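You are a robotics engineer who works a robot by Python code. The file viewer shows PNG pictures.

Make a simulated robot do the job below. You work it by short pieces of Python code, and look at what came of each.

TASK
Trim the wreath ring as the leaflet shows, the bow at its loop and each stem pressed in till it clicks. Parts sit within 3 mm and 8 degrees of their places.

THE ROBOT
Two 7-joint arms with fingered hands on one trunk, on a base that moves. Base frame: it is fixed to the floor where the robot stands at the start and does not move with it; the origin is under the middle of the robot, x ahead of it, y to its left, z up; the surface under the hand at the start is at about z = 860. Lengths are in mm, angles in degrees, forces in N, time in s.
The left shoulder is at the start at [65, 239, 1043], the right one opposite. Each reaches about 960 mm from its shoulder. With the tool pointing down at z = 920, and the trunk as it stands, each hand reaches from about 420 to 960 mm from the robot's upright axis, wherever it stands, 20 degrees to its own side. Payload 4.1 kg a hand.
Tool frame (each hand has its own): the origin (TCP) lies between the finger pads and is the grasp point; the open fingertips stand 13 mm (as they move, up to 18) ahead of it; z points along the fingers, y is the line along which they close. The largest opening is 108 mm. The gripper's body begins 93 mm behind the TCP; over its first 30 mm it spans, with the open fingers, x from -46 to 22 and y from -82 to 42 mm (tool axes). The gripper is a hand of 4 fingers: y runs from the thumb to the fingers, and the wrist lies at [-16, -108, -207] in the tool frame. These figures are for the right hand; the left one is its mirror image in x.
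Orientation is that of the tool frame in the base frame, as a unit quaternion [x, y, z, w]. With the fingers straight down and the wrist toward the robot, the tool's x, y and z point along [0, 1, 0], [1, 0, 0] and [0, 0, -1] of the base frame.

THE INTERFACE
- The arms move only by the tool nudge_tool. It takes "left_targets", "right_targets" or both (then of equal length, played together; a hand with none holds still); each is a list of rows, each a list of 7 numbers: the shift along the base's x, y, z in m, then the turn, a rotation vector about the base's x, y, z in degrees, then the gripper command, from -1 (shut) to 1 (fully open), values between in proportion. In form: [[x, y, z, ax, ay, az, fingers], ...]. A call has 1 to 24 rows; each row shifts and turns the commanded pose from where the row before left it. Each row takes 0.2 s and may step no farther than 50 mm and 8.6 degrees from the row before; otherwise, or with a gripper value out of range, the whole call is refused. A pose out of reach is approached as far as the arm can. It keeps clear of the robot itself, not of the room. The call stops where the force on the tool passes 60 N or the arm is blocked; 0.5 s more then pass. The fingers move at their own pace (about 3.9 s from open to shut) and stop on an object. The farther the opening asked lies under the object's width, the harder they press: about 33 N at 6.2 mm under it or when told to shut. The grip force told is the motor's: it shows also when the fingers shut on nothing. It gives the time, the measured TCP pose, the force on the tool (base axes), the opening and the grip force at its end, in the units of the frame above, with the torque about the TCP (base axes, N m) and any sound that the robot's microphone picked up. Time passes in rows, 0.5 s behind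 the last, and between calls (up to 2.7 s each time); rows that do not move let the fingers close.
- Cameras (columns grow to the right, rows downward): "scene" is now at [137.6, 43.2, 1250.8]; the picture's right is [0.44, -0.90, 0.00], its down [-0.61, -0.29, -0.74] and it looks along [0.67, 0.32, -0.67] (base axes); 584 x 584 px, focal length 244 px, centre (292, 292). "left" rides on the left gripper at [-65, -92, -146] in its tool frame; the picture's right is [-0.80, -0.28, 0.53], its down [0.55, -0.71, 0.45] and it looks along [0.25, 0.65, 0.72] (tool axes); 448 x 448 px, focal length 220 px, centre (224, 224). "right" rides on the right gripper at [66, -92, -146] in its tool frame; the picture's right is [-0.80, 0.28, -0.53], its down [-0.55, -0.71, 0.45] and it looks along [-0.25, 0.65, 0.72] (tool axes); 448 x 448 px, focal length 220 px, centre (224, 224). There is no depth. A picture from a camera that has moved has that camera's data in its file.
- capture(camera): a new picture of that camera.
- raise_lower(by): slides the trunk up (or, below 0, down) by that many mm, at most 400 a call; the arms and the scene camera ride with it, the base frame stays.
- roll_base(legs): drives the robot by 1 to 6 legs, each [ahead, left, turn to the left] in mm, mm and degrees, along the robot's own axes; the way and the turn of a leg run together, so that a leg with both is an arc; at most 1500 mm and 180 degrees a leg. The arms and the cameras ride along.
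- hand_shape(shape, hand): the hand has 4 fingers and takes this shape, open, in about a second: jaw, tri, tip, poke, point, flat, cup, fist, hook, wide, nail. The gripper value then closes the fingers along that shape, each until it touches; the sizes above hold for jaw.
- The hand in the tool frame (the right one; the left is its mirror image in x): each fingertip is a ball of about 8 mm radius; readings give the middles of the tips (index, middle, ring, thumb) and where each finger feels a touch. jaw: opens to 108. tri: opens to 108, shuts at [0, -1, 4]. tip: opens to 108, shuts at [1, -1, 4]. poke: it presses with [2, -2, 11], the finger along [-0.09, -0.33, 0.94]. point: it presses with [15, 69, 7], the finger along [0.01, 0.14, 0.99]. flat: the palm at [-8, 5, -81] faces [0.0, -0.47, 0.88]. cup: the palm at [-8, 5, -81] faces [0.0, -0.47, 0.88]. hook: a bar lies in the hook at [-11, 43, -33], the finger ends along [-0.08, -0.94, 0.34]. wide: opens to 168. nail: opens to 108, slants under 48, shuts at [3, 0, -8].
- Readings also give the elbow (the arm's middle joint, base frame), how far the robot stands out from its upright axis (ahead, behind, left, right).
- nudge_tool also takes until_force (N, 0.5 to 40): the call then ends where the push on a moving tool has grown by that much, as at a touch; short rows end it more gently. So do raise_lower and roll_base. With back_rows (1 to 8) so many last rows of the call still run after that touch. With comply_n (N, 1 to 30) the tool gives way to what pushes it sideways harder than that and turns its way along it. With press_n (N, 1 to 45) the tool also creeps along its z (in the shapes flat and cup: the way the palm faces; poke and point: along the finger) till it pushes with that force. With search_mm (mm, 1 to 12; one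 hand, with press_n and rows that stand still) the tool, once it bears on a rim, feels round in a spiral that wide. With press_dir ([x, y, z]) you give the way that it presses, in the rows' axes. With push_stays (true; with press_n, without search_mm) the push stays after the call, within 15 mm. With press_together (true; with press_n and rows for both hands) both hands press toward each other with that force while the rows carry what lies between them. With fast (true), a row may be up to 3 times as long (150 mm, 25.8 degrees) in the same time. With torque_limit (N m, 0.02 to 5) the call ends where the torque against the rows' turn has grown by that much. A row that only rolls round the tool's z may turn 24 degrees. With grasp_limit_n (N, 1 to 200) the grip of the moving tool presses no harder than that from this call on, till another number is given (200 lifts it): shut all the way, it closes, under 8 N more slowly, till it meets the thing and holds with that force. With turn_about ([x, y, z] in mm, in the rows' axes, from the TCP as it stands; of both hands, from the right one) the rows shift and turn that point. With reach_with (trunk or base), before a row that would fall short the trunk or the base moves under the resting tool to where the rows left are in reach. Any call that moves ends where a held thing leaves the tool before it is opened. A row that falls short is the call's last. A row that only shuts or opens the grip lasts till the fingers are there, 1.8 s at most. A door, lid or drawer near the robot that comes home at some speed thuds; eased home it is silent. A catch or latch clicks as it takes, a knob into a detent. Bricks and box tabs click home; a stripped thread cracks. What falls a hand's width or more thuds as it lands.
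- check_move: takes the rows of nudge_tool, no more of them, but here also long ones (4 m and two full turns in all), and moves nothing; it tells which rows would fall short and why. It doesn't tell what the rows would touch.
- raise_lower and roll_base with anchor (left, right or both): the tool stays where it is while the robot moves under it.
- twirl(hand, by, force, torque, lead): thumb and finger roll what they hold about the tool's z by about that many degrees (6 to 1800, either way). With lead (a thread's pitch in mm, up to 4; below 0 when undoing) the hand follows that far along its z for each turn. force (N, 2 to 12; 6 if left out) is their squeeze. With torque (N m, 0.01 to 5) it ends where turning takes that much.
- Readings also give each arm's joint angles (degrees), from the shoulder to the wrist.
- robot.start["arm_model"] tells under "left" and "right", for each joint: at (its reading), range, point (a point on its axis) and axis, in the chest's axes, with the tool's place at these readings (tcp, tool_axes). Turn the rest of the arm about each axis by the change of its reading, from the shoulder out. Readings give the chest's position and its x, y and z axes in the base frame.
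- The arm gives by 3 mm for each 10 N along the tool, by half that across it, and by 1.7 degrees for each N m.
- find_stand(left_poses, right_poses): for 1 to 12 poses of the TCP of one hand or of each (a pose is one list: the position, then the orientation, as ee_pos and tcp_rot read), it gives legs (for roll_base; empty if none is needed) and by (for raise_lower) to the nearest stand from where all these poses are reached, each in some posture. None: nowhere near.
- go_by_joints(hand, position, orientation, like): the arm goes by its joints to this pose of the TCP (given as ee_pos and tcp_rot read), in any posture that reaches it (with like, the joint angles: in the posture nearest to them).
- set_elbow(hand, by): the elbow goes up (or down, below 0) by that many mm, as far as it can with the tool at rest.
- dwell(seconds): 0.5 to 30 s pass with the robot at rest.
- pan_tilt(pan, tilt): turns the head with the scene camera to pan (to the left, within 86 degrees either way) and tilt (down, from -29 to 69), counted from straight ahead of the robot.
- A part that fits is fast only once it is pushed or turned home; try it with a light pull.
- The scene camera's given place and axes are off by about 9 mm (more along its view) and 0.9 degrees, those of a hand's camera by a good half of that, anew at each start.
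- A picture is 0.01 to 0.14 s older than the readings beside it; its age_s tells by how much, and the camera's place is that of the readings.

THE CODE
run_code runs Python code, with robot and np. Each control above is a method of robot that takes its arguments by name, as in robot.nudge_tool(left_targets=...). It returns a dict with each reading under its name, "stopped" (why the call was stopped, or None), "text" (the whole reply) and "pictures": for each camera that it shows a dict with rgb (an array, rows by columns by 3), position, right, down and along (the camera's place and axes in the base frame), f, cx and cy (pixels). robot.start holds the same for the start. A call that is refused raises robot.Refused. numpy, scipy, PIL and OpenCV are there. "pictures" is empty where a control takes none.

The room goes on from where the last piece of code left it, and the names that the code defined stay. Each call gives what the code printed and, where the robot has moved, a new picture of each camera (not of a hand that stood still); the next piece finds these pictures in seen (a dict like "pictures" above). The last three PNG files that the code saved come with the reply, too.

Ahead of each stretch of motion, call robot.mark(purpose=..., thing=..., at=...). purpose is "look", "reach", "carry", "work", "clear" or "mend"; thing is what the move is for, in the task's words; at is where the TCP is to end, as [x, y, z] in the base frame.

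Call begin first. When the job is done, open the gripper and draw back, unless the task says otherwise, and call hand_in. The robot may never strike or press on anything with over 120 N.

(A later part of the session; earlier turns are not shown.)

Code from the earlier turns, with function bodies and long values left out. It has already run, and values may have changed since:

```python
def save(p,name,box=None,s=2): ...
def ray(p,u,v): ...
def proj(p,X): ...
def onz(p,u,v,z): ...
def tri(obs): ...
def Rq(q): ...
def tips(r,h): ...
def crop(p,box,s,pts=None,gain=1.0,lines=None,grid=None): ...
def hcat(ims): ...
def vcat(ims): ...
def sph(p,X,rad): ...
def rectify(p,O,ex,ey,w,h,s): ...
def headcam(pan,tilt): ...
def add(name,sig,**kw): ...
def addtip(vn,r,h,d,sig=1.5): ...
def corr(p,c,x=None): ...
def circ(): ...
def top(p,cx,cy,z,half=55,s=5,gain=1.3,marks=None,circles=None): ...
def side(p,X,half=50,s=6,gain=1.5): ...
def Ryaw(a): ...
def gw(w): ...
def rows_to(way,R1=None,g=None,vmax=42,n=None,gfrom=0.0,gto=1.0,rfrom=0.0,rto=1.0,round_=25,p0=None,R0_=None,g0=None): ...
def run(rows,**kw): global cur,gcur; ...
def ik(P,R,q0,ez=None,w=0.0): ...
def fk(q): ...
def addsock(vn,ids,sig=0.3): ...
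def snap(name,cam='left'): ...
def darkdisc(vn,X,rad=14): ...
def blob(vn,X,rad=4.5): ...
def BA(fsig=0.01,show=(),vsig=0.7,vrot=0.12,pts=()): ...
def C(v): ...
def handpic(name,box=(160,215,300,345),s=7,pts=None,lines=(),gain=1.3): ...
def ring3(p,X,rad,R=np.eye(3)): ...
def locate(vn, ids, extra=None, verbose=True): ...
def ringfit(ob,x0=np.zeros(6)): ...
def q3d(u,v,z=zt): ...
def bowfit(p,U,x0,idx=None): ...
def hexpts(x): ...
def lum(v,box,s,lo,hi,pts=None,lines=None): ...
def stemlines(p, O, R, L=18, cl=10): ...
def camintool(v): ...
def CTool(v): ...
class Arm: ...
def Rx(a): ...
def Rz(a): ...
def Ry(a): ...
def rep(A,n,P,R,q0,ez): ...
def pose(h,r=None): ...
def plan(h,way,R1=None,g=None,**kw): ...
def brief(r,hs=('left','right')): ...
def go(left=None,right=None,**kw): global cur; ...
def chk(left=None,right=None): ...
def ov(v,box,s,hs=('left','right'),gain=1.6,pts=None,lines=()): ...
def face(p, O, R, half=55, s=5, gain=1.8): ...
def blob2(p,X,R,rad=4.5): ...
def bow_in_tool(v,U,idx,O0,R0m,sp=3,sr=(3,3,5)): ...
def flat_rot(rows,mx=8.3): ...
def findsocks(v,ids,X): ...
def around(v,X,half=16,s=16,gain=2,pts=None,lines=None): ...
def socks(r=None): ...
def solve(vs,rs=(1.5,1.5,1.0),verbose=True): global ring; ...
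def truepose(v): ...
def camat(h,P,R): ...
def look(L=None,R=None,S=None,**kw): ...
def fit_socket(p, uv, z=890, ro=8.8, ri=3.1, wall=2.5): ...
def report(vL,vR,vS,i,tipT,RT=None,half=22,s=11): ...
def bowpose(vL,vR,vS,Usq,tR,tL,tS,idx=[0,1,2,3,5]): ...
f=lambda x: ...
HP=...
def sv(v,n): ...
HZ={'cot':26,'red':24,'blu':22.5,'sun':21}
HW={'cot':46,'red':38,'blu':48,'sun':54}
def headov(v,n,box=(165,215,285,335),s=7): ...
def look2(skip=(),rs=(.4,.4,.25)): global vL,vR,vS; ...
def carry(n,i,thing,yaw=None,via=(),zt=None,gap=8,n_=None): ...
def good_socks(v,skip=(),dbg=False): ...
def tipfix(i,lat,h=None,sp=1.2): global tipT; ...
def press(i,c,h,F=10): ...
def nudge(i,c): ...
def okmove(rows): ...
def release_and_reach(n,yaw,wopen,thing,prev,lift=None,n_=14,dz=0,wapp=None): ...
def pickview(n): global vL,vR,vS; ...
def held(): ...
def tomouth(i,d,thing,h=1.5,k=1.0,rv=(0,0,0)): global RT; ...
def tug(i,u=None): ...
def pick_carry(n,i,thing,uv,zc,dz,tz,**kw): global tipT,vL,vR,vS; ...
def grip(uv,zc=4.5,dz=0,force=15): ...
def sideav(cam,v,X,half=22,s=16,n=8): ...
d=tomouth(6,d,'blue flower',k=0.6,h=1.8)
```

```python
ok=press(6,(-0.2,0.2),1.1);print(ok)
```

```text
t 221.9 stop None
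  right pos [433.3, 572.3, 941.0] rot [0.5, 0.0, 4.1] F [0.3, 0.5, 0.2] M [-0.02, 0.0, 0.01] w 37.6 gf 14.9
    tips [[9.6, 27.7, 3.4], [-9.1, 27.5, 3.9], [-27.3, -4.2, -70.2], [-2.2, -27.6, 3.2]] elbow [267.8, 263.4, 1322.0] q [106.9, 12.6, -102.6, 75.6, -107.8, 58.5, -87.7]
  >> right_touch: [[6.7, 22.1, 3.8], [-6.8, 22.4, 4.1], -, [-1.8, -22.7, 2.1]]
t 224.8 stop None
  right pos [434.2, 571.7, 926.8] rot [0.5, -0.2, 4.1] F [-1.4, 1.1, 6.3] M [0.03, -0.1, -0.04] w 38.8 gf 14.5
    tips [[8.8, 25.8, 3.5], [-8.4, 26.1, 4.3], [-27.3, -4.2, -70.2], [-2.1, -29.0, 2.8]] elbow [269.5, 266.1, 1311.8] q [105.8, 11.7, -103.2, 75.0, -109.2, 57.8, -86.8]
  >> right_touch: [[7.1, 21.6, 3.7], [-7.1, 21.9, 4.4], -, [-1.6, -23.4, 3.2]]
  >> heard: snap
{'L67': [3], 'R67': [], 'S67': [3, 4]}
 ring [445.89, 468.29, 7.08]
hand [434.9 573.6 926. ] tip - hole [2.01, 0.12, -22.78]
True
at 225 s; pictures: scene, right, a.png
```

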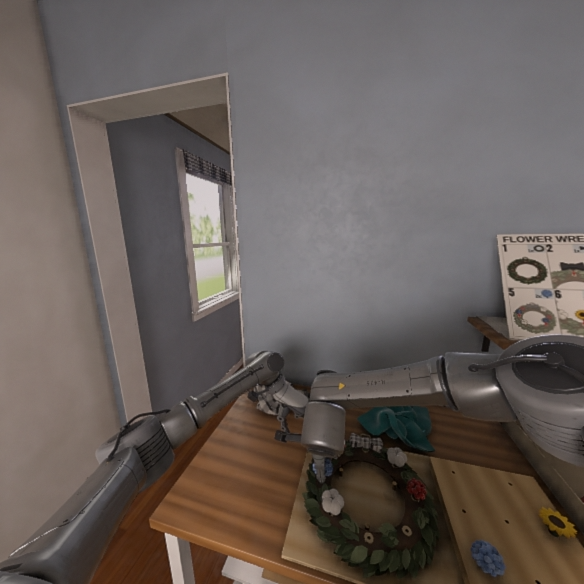

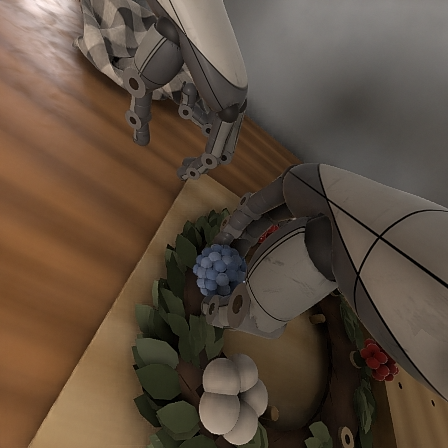

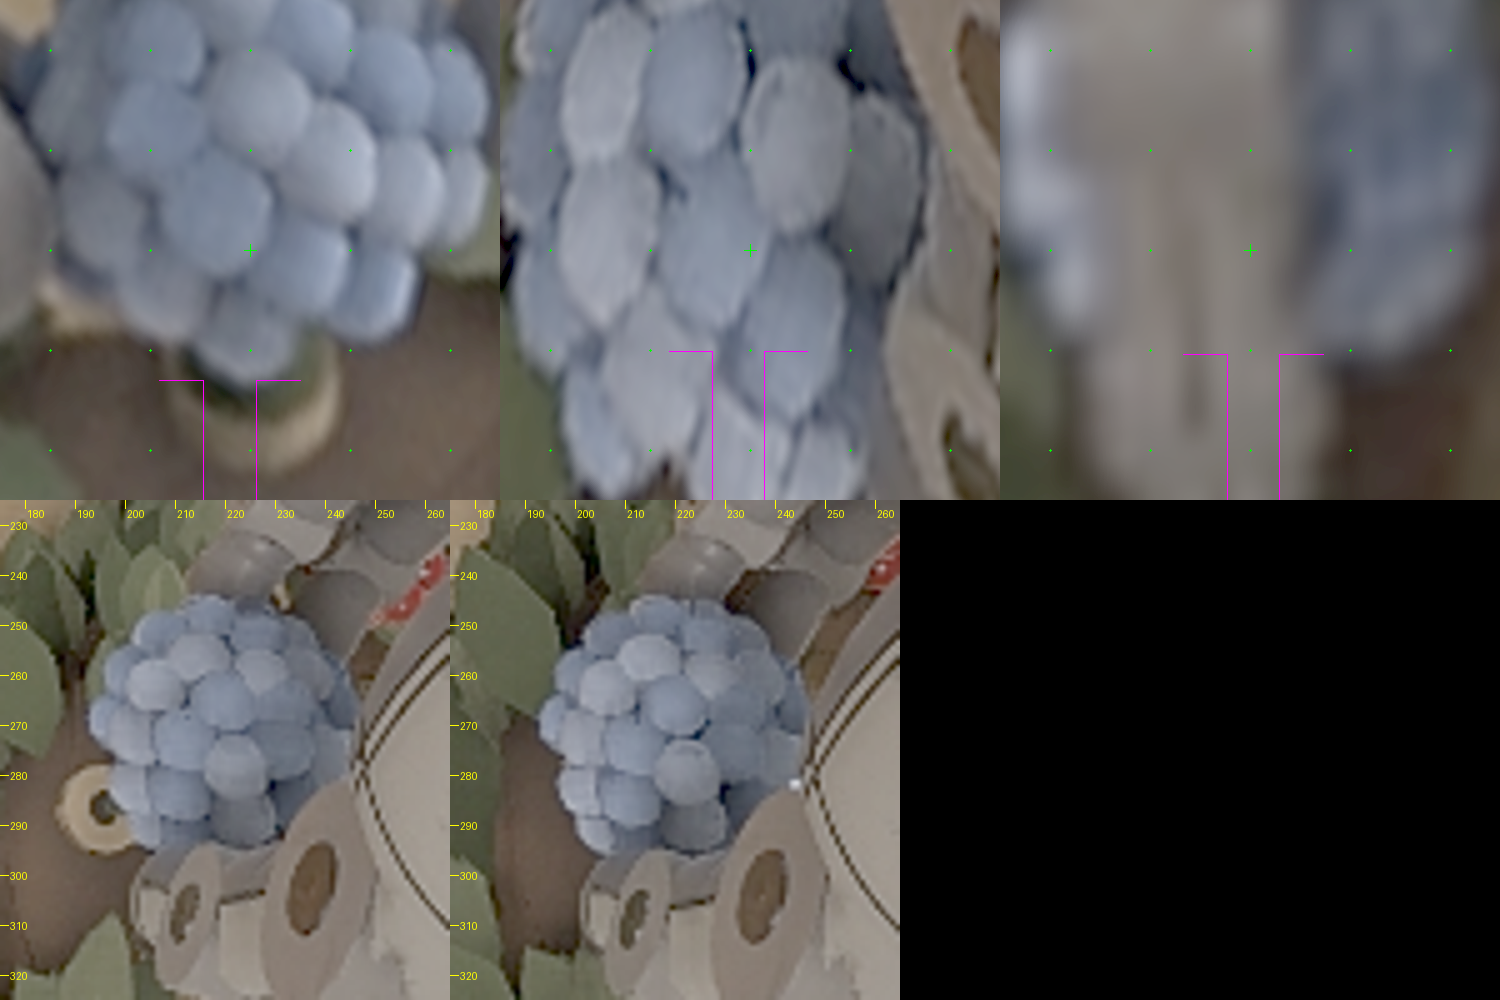

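```python
if tug(6):
    vL,vR,vS=look();HZ['blu']=23.5
    release_and_reach('bluB',-10,57,'blue flower','blue flower',n_=18)
    pickview('bluB')
```

```text
t 226.3 stop None
  right pos [434.0, 573.4, 926.9] rot [0.4, -0.1, 4.1] F [-1.0, 0.5, -1.9] M [0.02, -0.11, -0.02] w 38.0 gf 14.8
    tips [[8.8, 25.8, 3.5], [-8.4, 26.1, 4.3], [-27.3, -4.2, -70.2], [-2.1, -29.0, 2.8]] elbow [267.2, 265.5, 1313.9] q [105.9, 11.7, -103.2, 75.1, -109.0, 58.0, -86.8]
  >> left_mean force: [-0.03, -0.01, -0.1]
  >> right_mean force: [-0.49, 0.77, -1.06]
  >> right_touch: [[7.6, 21.8, 4.1], [-6.8, 22.4, 4.1], -, [-2.5, -23.2, 2.8]]
pull -1.06
t 228.2 stop None
  right pos [434.0, 573.2, 927.3] rot [0.5, 0.0, 4.2] F [-0.4, 0.8, -0.4] M [-0.01, 0.02, 0.03] w 56.5 gf 0.1
    tips [[10.1, 35.7, 5.0], [-9.2, 36.3, 3.8], [-26.8, -6.8, -59.8], [-3.3, -36.4, 3.4]] elbow [267.2, 265.5, 1313.9] q [105.9, 11.8, -103.1, 75.0, -108.8, 58.0, -87.1]
18 every row is in reach
t 232.3 stop None
  right pos [373.5, 256.5, 920.6] rot [-0.1, 0.2, -10.0] F [0.4, 0.3, -0.4] M [-0.01, 0.05, 0.01] w 63.3 gf 0.1
    tips [[10.5, 39.5, 5.0], [-8.7, 38.3, 3.6], [-26.7, -7.8, -60.4], [-4.4, -39.3, 3.3]] elbow [230.3, 24.1, 1367.5] q [105.4, 49.5, -115.5, 117.3, -126.4, 60.4, -65.4]
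at 232 s; pictures: scene, right, a.png
```

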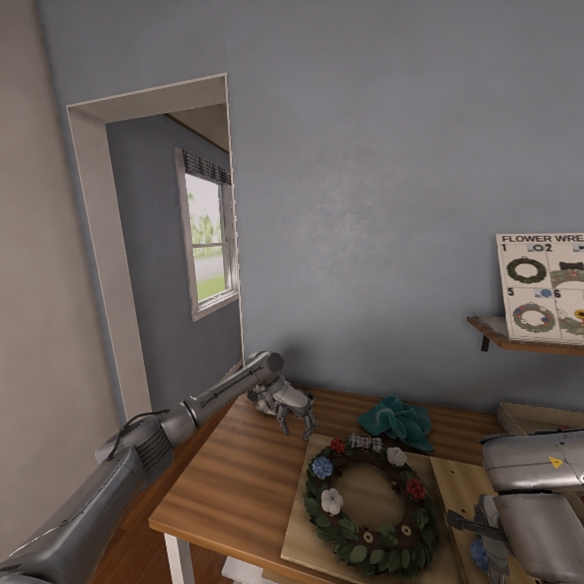

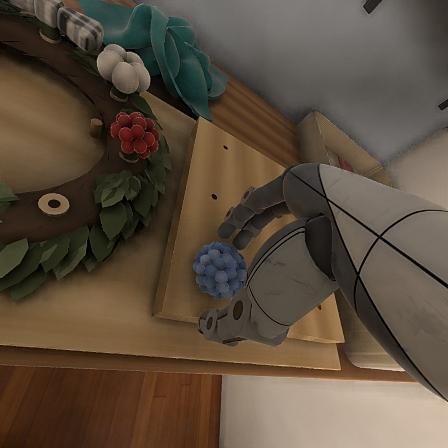

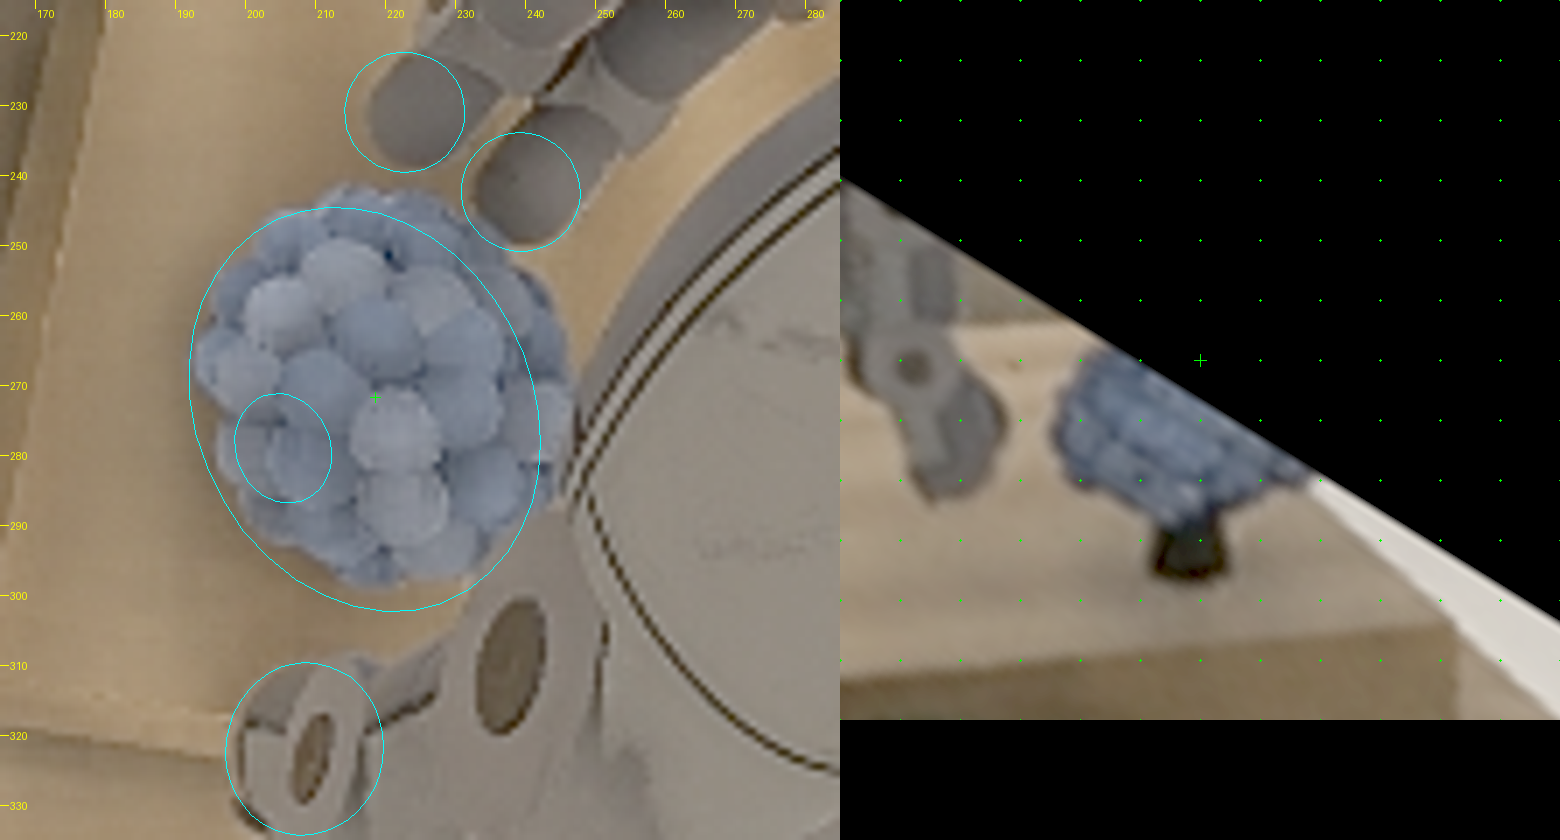

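```python
pick_carry('bluB',3,'blue flower',(220,270),zc=4.2,dz=0.3,tz=48.5,yaw=17,zt=52,n_=13)
```

```text
head in tool [0.3 1.4 4.2]
t 234.6 stop None
  right pos [375.5, 255.4, 921.2] rot [-0.1, 0.2, -10.0] F [0.6, 0.0, -0.5] M [0.01, -0.01, 0.0] w 38.8 gf 15.0
    tips [[10.1, 27.7, 3.1], [-9.5, 25.1, 4.3], [-26.4, -6.6, -67.7], [-2.3, -29.1, 3.4]] elbow [230.7, 23.9, 1365.5] q [105.4, 49.6, -115.5, 117.0, -126.2, 60.2, -65.7]
  >> left_mean force: [-0.13, -0.15, 0.17]
  >> right_mean force: [-0.15, -0.02, -0.22]
  >> right_touch: [[8.6, 22.2, 3.6], [-6.8, 20.4, 3.2], -, [-1.7, -24.1, 2.0]]
13 rows: every row is in reach
t 237.7 stop None
  right pos [381.6, 385.0, 954.6] rot [-0.2, 0.0, 7.0] F [0.7, -0.7, -0.3] M [0.04, -0.01, 0.0] w 38.5 gf 15.3
    tips [[8.9, 26.8, 4.7], [-9.5, 25.1, 4.3], [-27.3, -4.5, -72.1], [-2.3, -29.1, 3.4]] elbow [252.7, 104.5, 1382.4] q [109.7, 38.3, -109.5, 109.9, -119.6, 55.0, -77.7]
  >> right_touch: [[9.2, 22.1, 4.3], [-6.8, 21.1, 3.6], -, [-1.8, -22.9, 4.0]]
{'L71': [], 'R71': [4], 'S71': [4]}
 ring [445.87, 468.28, 7.09]
hand [381.4 386.8 955.3] tip - hole [-0.79, 0.48, 6.94]
at 238 s; pictures: scene, right, a.png
```

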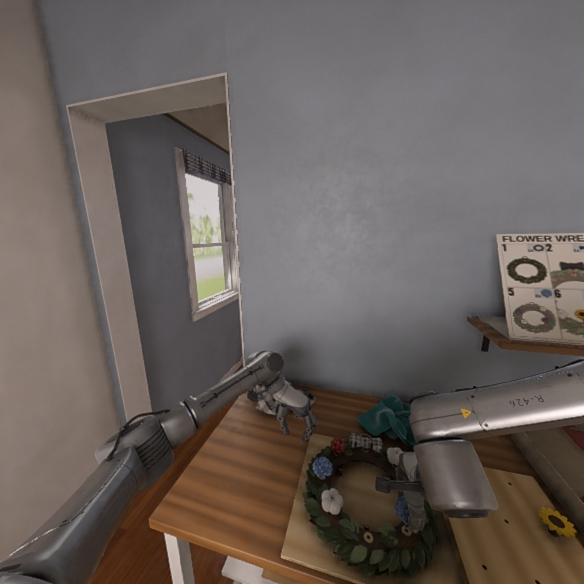

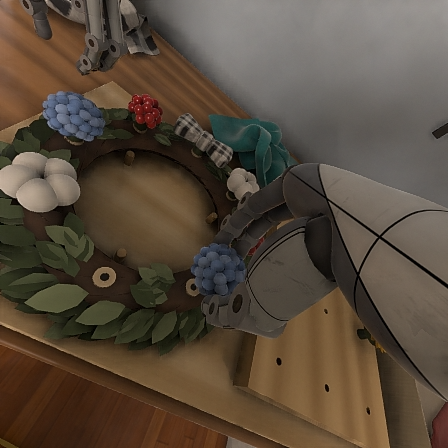

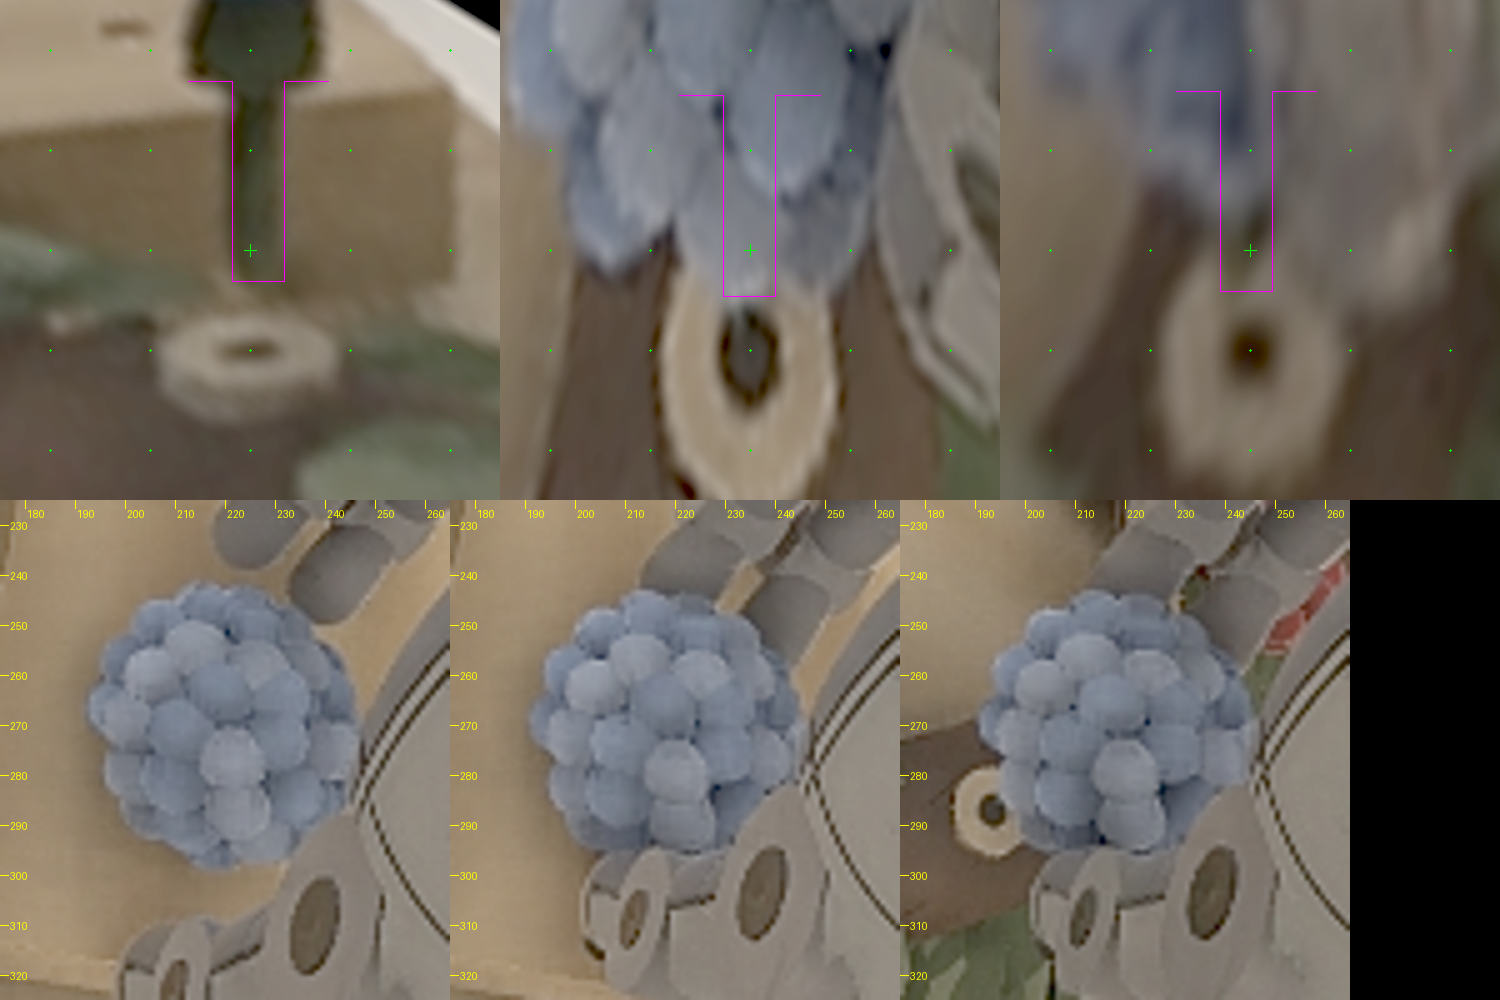

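```python
d=tipfix(3,(0.2,-0.4,-0.8),6.7,sp=3)
d=tomouth(3,d,'blue flower',k=0.4,h=1.8)
```

```text
offset [-0.1  0.6  6.7] tipT [-0.6 -0.1 48.7]
t 239.2 stop None
  right pos [382.7, 386.3, 950.8] rot [-0.2, 0.0, 7.0] F [0.2, -0.3, -0.6] M [0.03, -0.04, 0.0] w 38.5 gf 14.7
    tips [[8.9, 26.8, 4.7], [-9.5, 25.1, 4.3], [-27.3, -4.5, -72.1], [-2.3, -29.1, 3.4]] elbow [253.0, 104.1, 1378.1] q [109.3, 38.0, -109.5, 109.7, -120.1, 55.1, -77.4]
  >> right_touch: [[8.7, 21.9, 4.3], [-6.4, 20.8, 4.1], -, [-1.5, -22.7, 2.6]]
{'L72': [], 'R72': [4], 'S72': [4]}
 ring [445.92, 468.18, 7.17]
hand [382.  387.1 950.8] tip - hole [0.32, 1.07, 2.19]
at 239 s; pictures: scene, right, a.png
```

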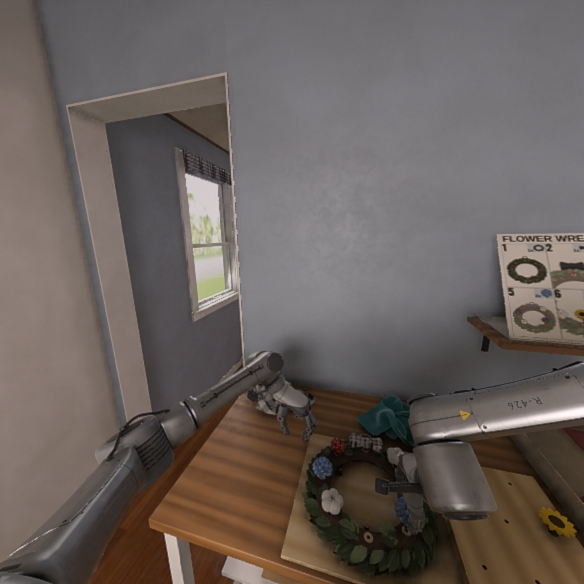

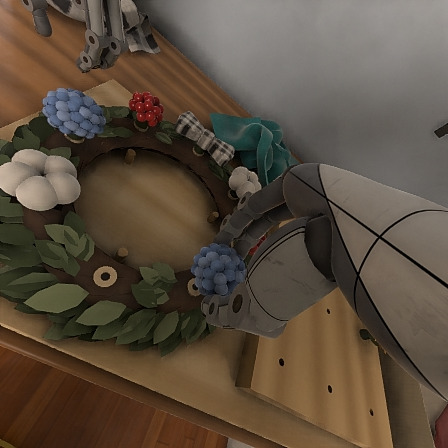

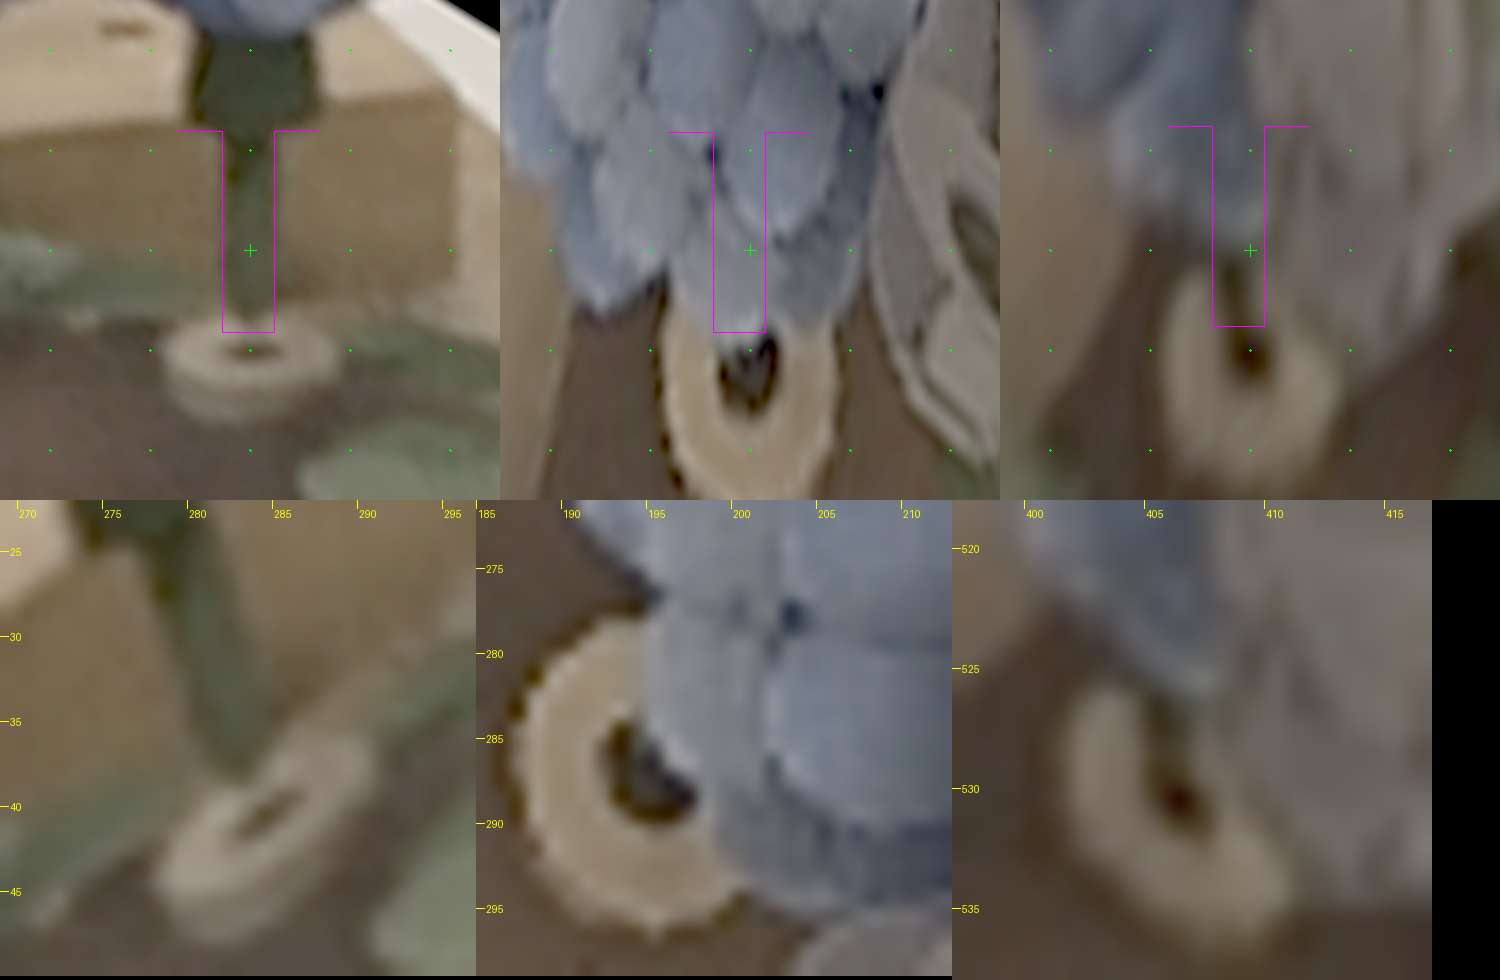

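```python
ok=press(3,(-0.4,-1.3),2.3);print(ok)
```

```text
t 241.1 stop None
  right pos [383.5, 384.4, 941.6] rot [-0.1, 0.1, 7.0] F [-0.7, -1.0, -0.2] M [-0.03, 0.03, 0.0] w 38.4 gf 15.1
    tips [[8.9, 26.8, 4.7], [-9.5, 25.1, 4.3], [-27.3, -4.5, -72.1], [-2.3, -29.1, 3.4]] elbow [258.1, 106.3, 1373.0] q [108.2, 37.5, -109.8, 109.4, -121.4, 55.1, -76.8]
  >> right_touch: [[9.8, 22.2, 4.6], [-6.9, 21.2, 4.1], -, [-1.4, -23.2, 3.0]]
t 244.0 stop None
  right pos [382.1, 384.6, 927.9] rot [-0.2, 0.0, 7.0] F [-1.4, -1.0, 4.4] M [-0.03, 0.01, -0.01] w 38.4 gf 15.1
    tips [[9.8, 26.8, 3.9], [-8.8, 24.9, 3.8], [-27.3, -4.5, -72.1], [-2.3, -29.1, 3.4]] elbow [259.6, 108.5, 1359.3] q [106.6, 36.7, -110.0, 109.0, -123.5, 55.2, -75.5]
  >> right_touch: [[9.0, 22.5, 3.9], [-6.4, 20.3, 3.3], -, [-1.5, -22.5, 2.7]]
  >> heard: snap
{'L73': [], 'R73': [4], 'S73': [4]}
 ring [445.9, 468.13, 7.19]
hand [382.2 384.8 926.7] tip - hole [0.48, -1.12, -21.89]
True
at 244 s; pictures: scene, right, a.png
```

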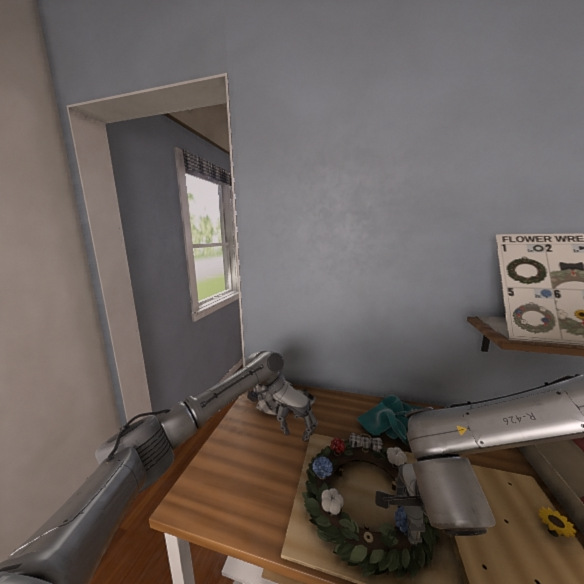

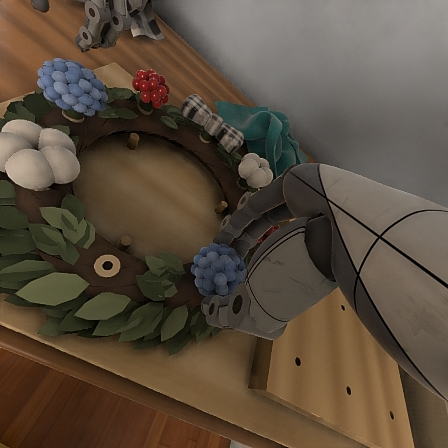

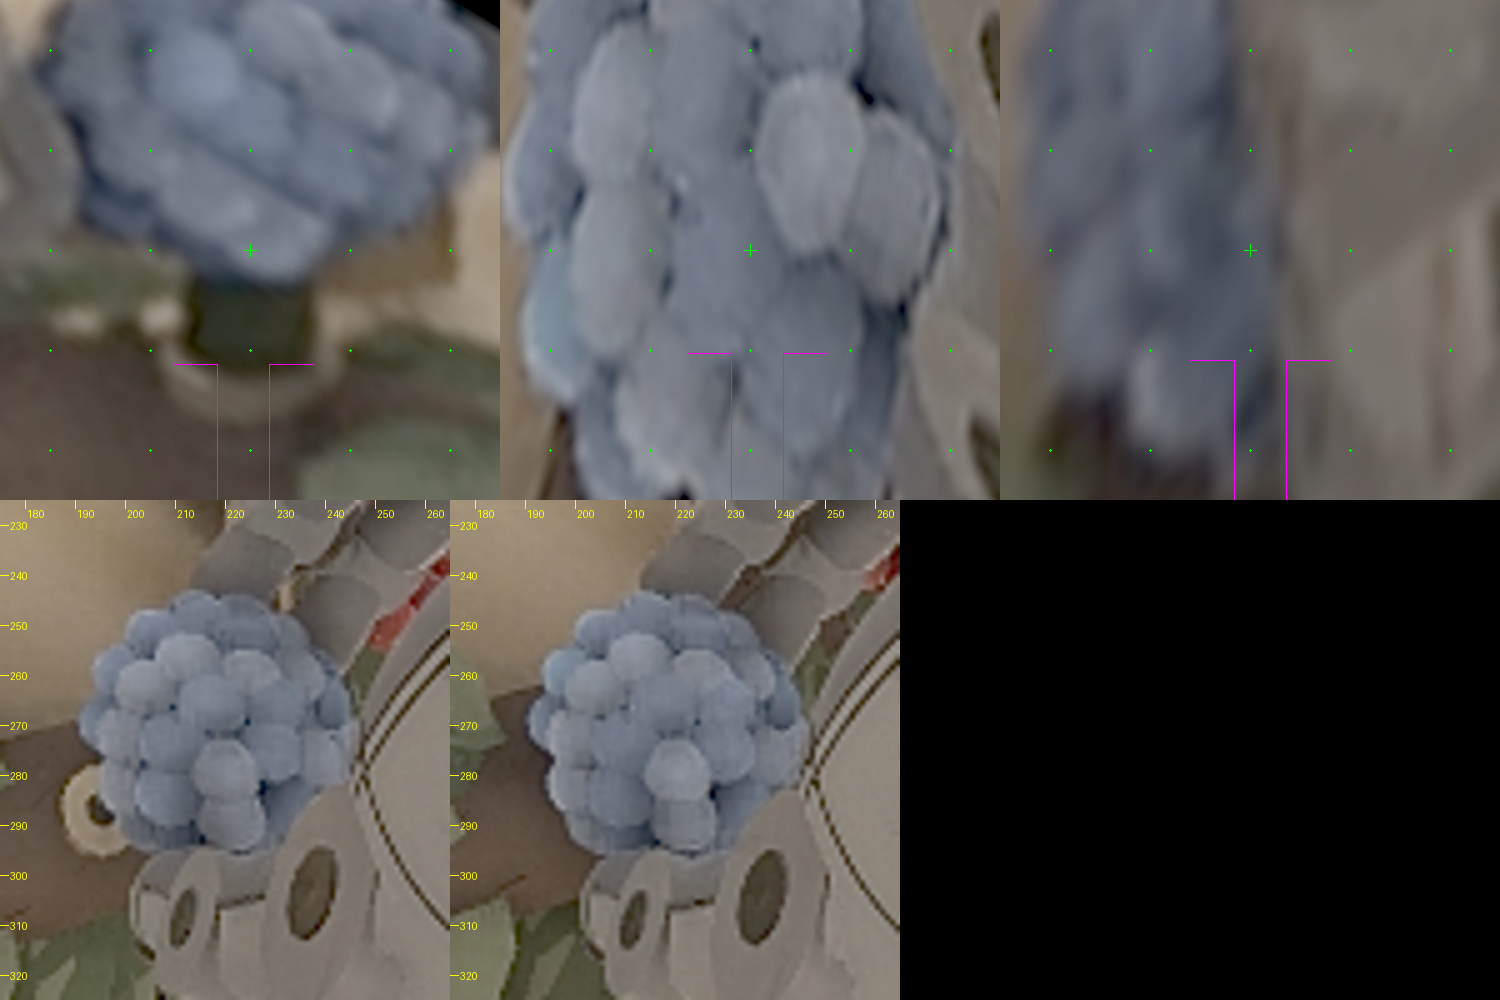

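```python
print(tug(3))
vL,vR,vS=look()
hcat([sideav('left',vL,HP['sun']+[0,0,20],half=40,s=9),sideav('scene',vS,HP['sun']+[0,0,20],half=40,s=9)]).save('a.png')
```

```text
t 245.5 stop None
  right pos [382.3, 383.1, 927.9] rot [-0.2, 0.0, 7.0] F [0.2, 1.0, -2.3] M [0.0, 0.01, -0.01] w 38.4 gf 15.1
    tips [[9.8, 26.8, 3.9], [-8.8, 24.9, 3.8], [-27.3, -4.5, -72.1], [-2.3, -29.1, 3.4]] elbow [262.1, 108.2, 1360.0] q [106.8, 36.8, -109.9, 109.3, -123.3, 55.4, -75.5]
  >> left_mean force: [0.03, -0.27, -0.02]
  >> right_mean force: [0.21, 0.12, -1.91]
  >> right_touch: [[8.9, 21.3, 4.0], [-5.6, 20.9, 3.8], -, [-1.9, -22.6, 3.0]]
pull -1.91
True
at 245 s; pictures: scene, a.png
```

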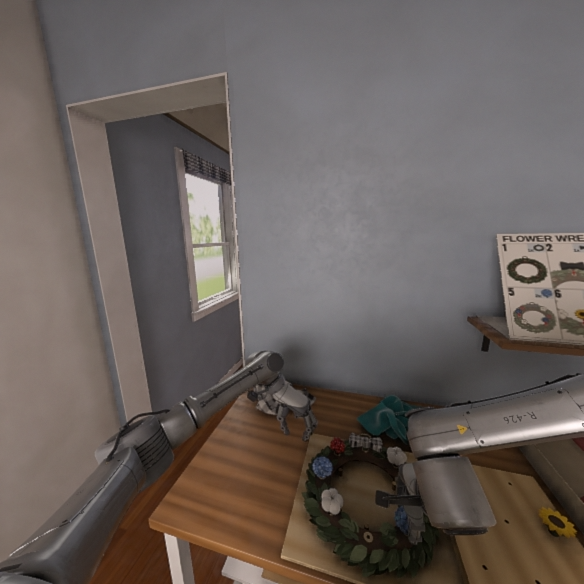

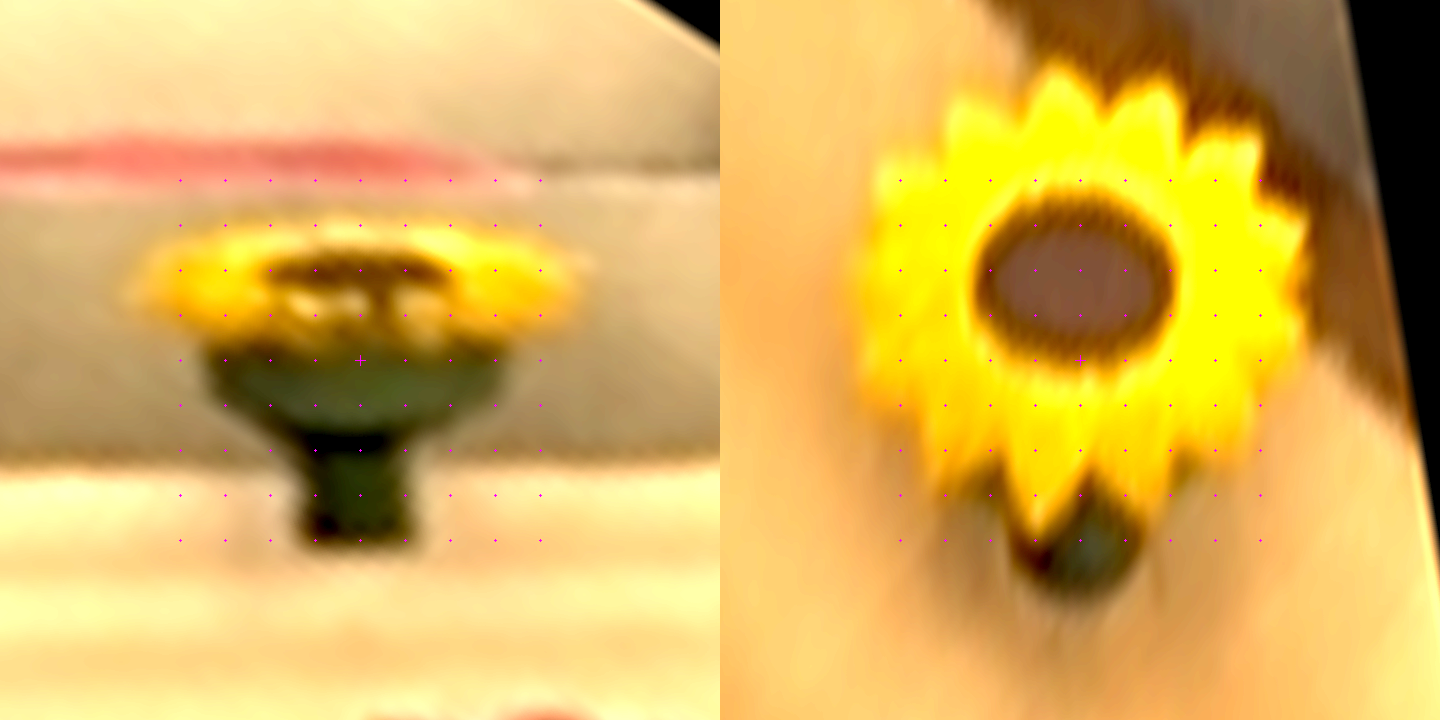

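```python
HZ['sun']=23;HW['sun']=52
release_and_reach('sun',-10,57,'sunflower','blue flower',n_=18,wapp=70)
pickview('sun')
```

```text
t 247.3 stop None
  right pos [383.0, 384.2, 926.9] rot [-0.2, 0.0, 7.0] F [-0.2, 0.2, -0.1] M [0.05, -0.02, -0.03] w 57.1 gf 0.0
    tips [[10.0, 35.6, 3.8], [-8.6, 36.2, 3.7], [-26.7, -7.8, -59.6], [-4.6, -36.9, 2.7]] elbow [259.4, 108.4, 1360.5] q [106.6, 36.8, -109.9, 109.1, -123.4, 55.3, -75.6]
18 every row is in reach
t 251.9 stop None
  right pos [489.7, 113.3, 920.9] rot [0.1, 0.2, -10.1] F [-0.1, -0.6, 1.3] M [0.03, -0.01, 0.02] w 69.6 gf 0.0
    tips [[10.5, 41.6, 4.6], [-8.9, 42.5, 4.7], [-26.3, -6.4, -60.4], [-4.2, -42.3, 3.0]] elbow [190.8, -54.6, 1350.7] q [101.3, 61.9, -120.9, 94.9, -115.9, 38.7, -97.2]
at 252 s; pictures: scene, right, a.png
```

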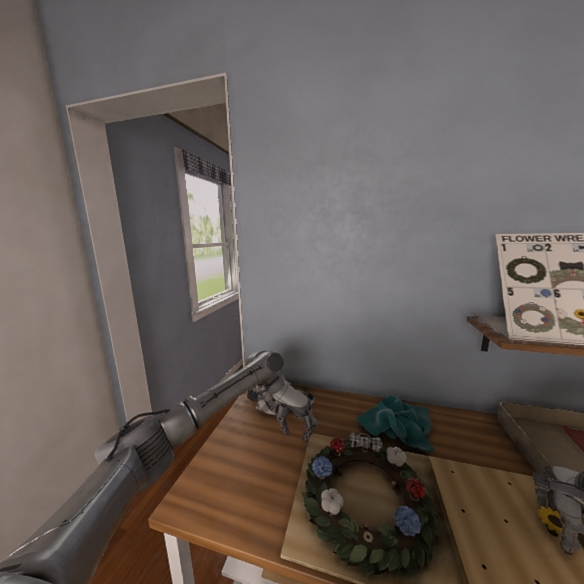

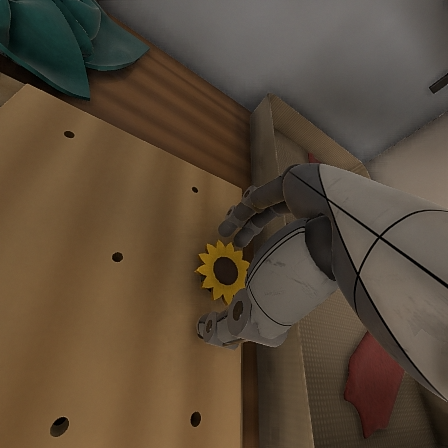

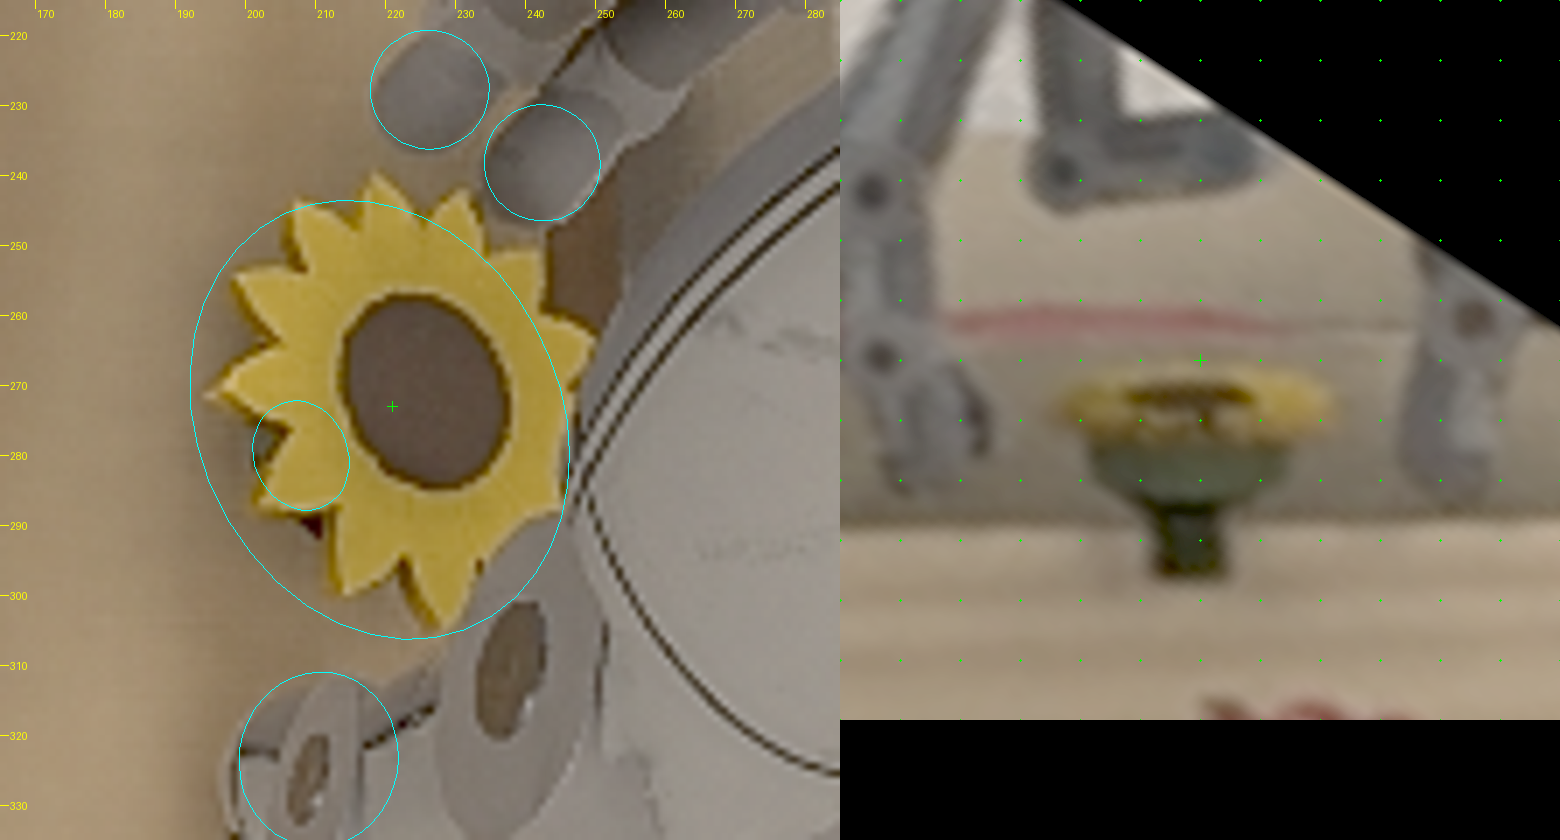

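```python
for z in (-3,-2,-1): print(onz(CTool(vR),225.8,270.8,z))
robot.mark(purpose="reach",thing='sunflower',at=(pose('right')[0]+[0,0,1]).round().tolist())
v0=vR;grip((225.8,270.8),zc=-2.2,dz=0.8,force=12);vL,vR,vS=look()
hcat([ov(vR,(165,215,285,335),7,hs=('right',),gain=2),side(C(vL),HP['sun']+[0,0,35],60,6,gain=2)]).save('a.png')
```

```text
[-1.6 -0.8 -3. ]
[-2.1 -0.2 -2. ]
[-2.6  0.4 -1. ]
head in tool [-2.  -0.3 -2.2]
t 255.0 stop None
  right pos [489.9, 113.3, 919.3] rot [-0.1, 0.2, -10.1] F [0.3, 0.0, 0.0] M [-0.05, 0.03, 0.0] w 25.2 gf 5.6
    tips [[10.1, 21.8, 4.1], [-8.9, 12.4, 2.5], [-27.3, -7.0, -66.8], [-0.5, -20.8, 2.3]] elbow [191.9, -52.5, 1349.1] q [101.2, 62.0, -120.9, 94.6, -115.8, 38.5, -97.6]
  >> left_mean force: [-0.13, -0.27, 0.2]
  >> right_mean force: [0.13, 0.0, -0.39]
  >> right_touch: [[9.4, 25.4, -11.9], -, -, [0.8, -22.1, -16.9]]
at 255 s; pictures: scene, right, a.png
```

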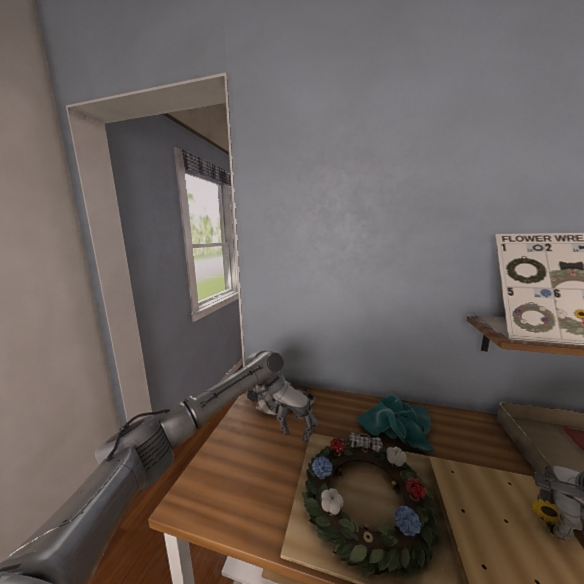

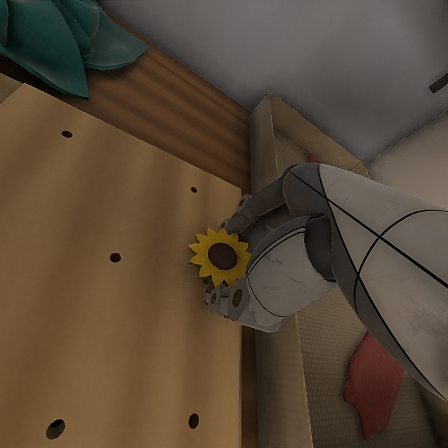

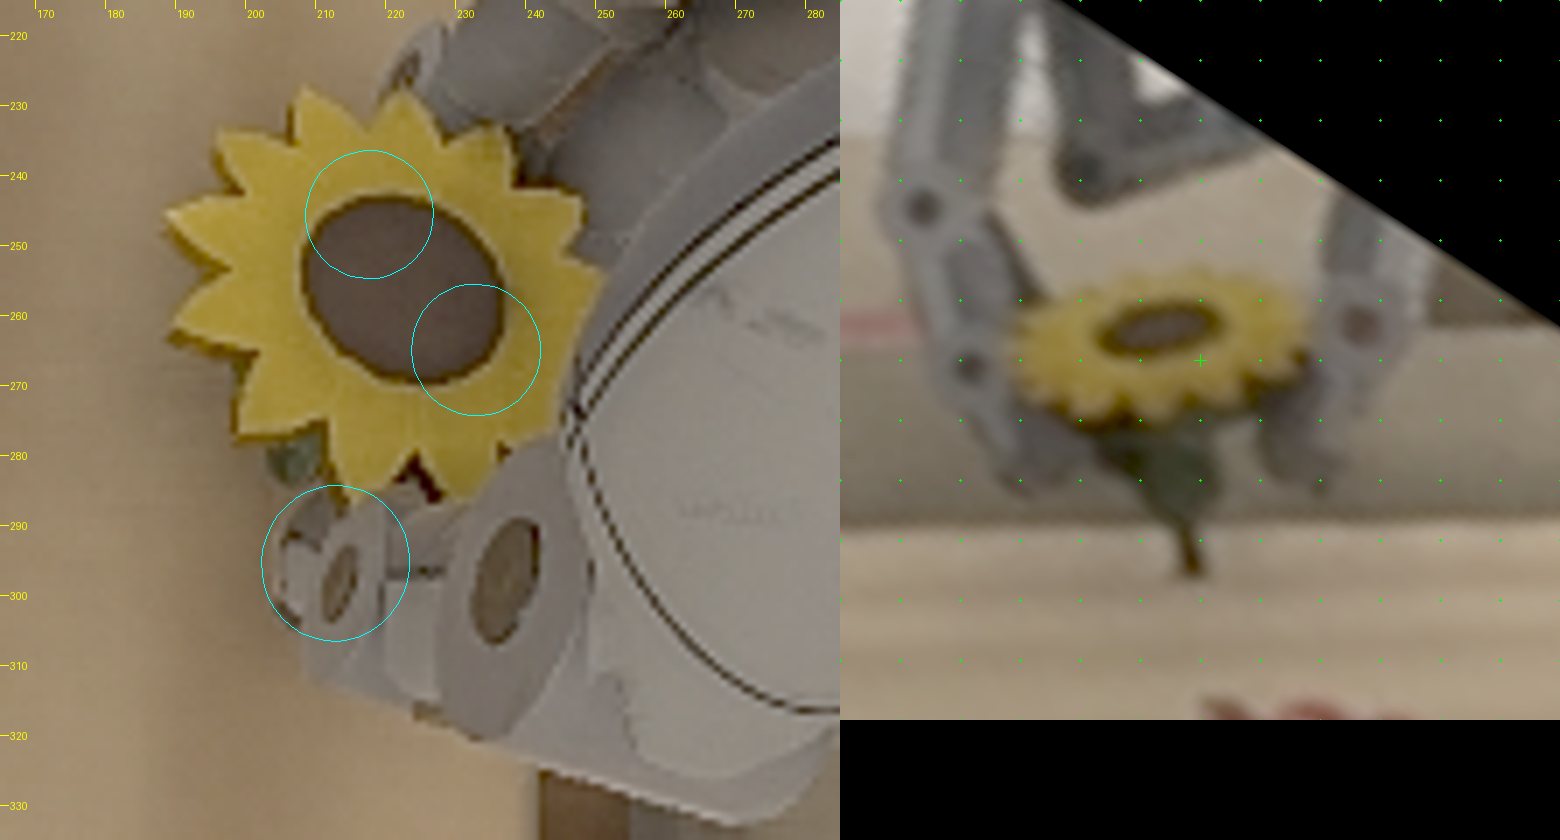

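```python
vL,vR,vS=look()
hcat([ov(vR,(165,215,285,335),6,hs=('right',),gain=2),sideav('left',vL,HP['sun']+[0,0,25],half=45,s=8),sideav('scene',vS,HP['sun']+[0,0,25],half=45,s=6)]).save('a.png')
r=robot.capture(camera='right');print(r['text'][:1500])
```

```text
taken
at 255 s; pictures: a.png
```

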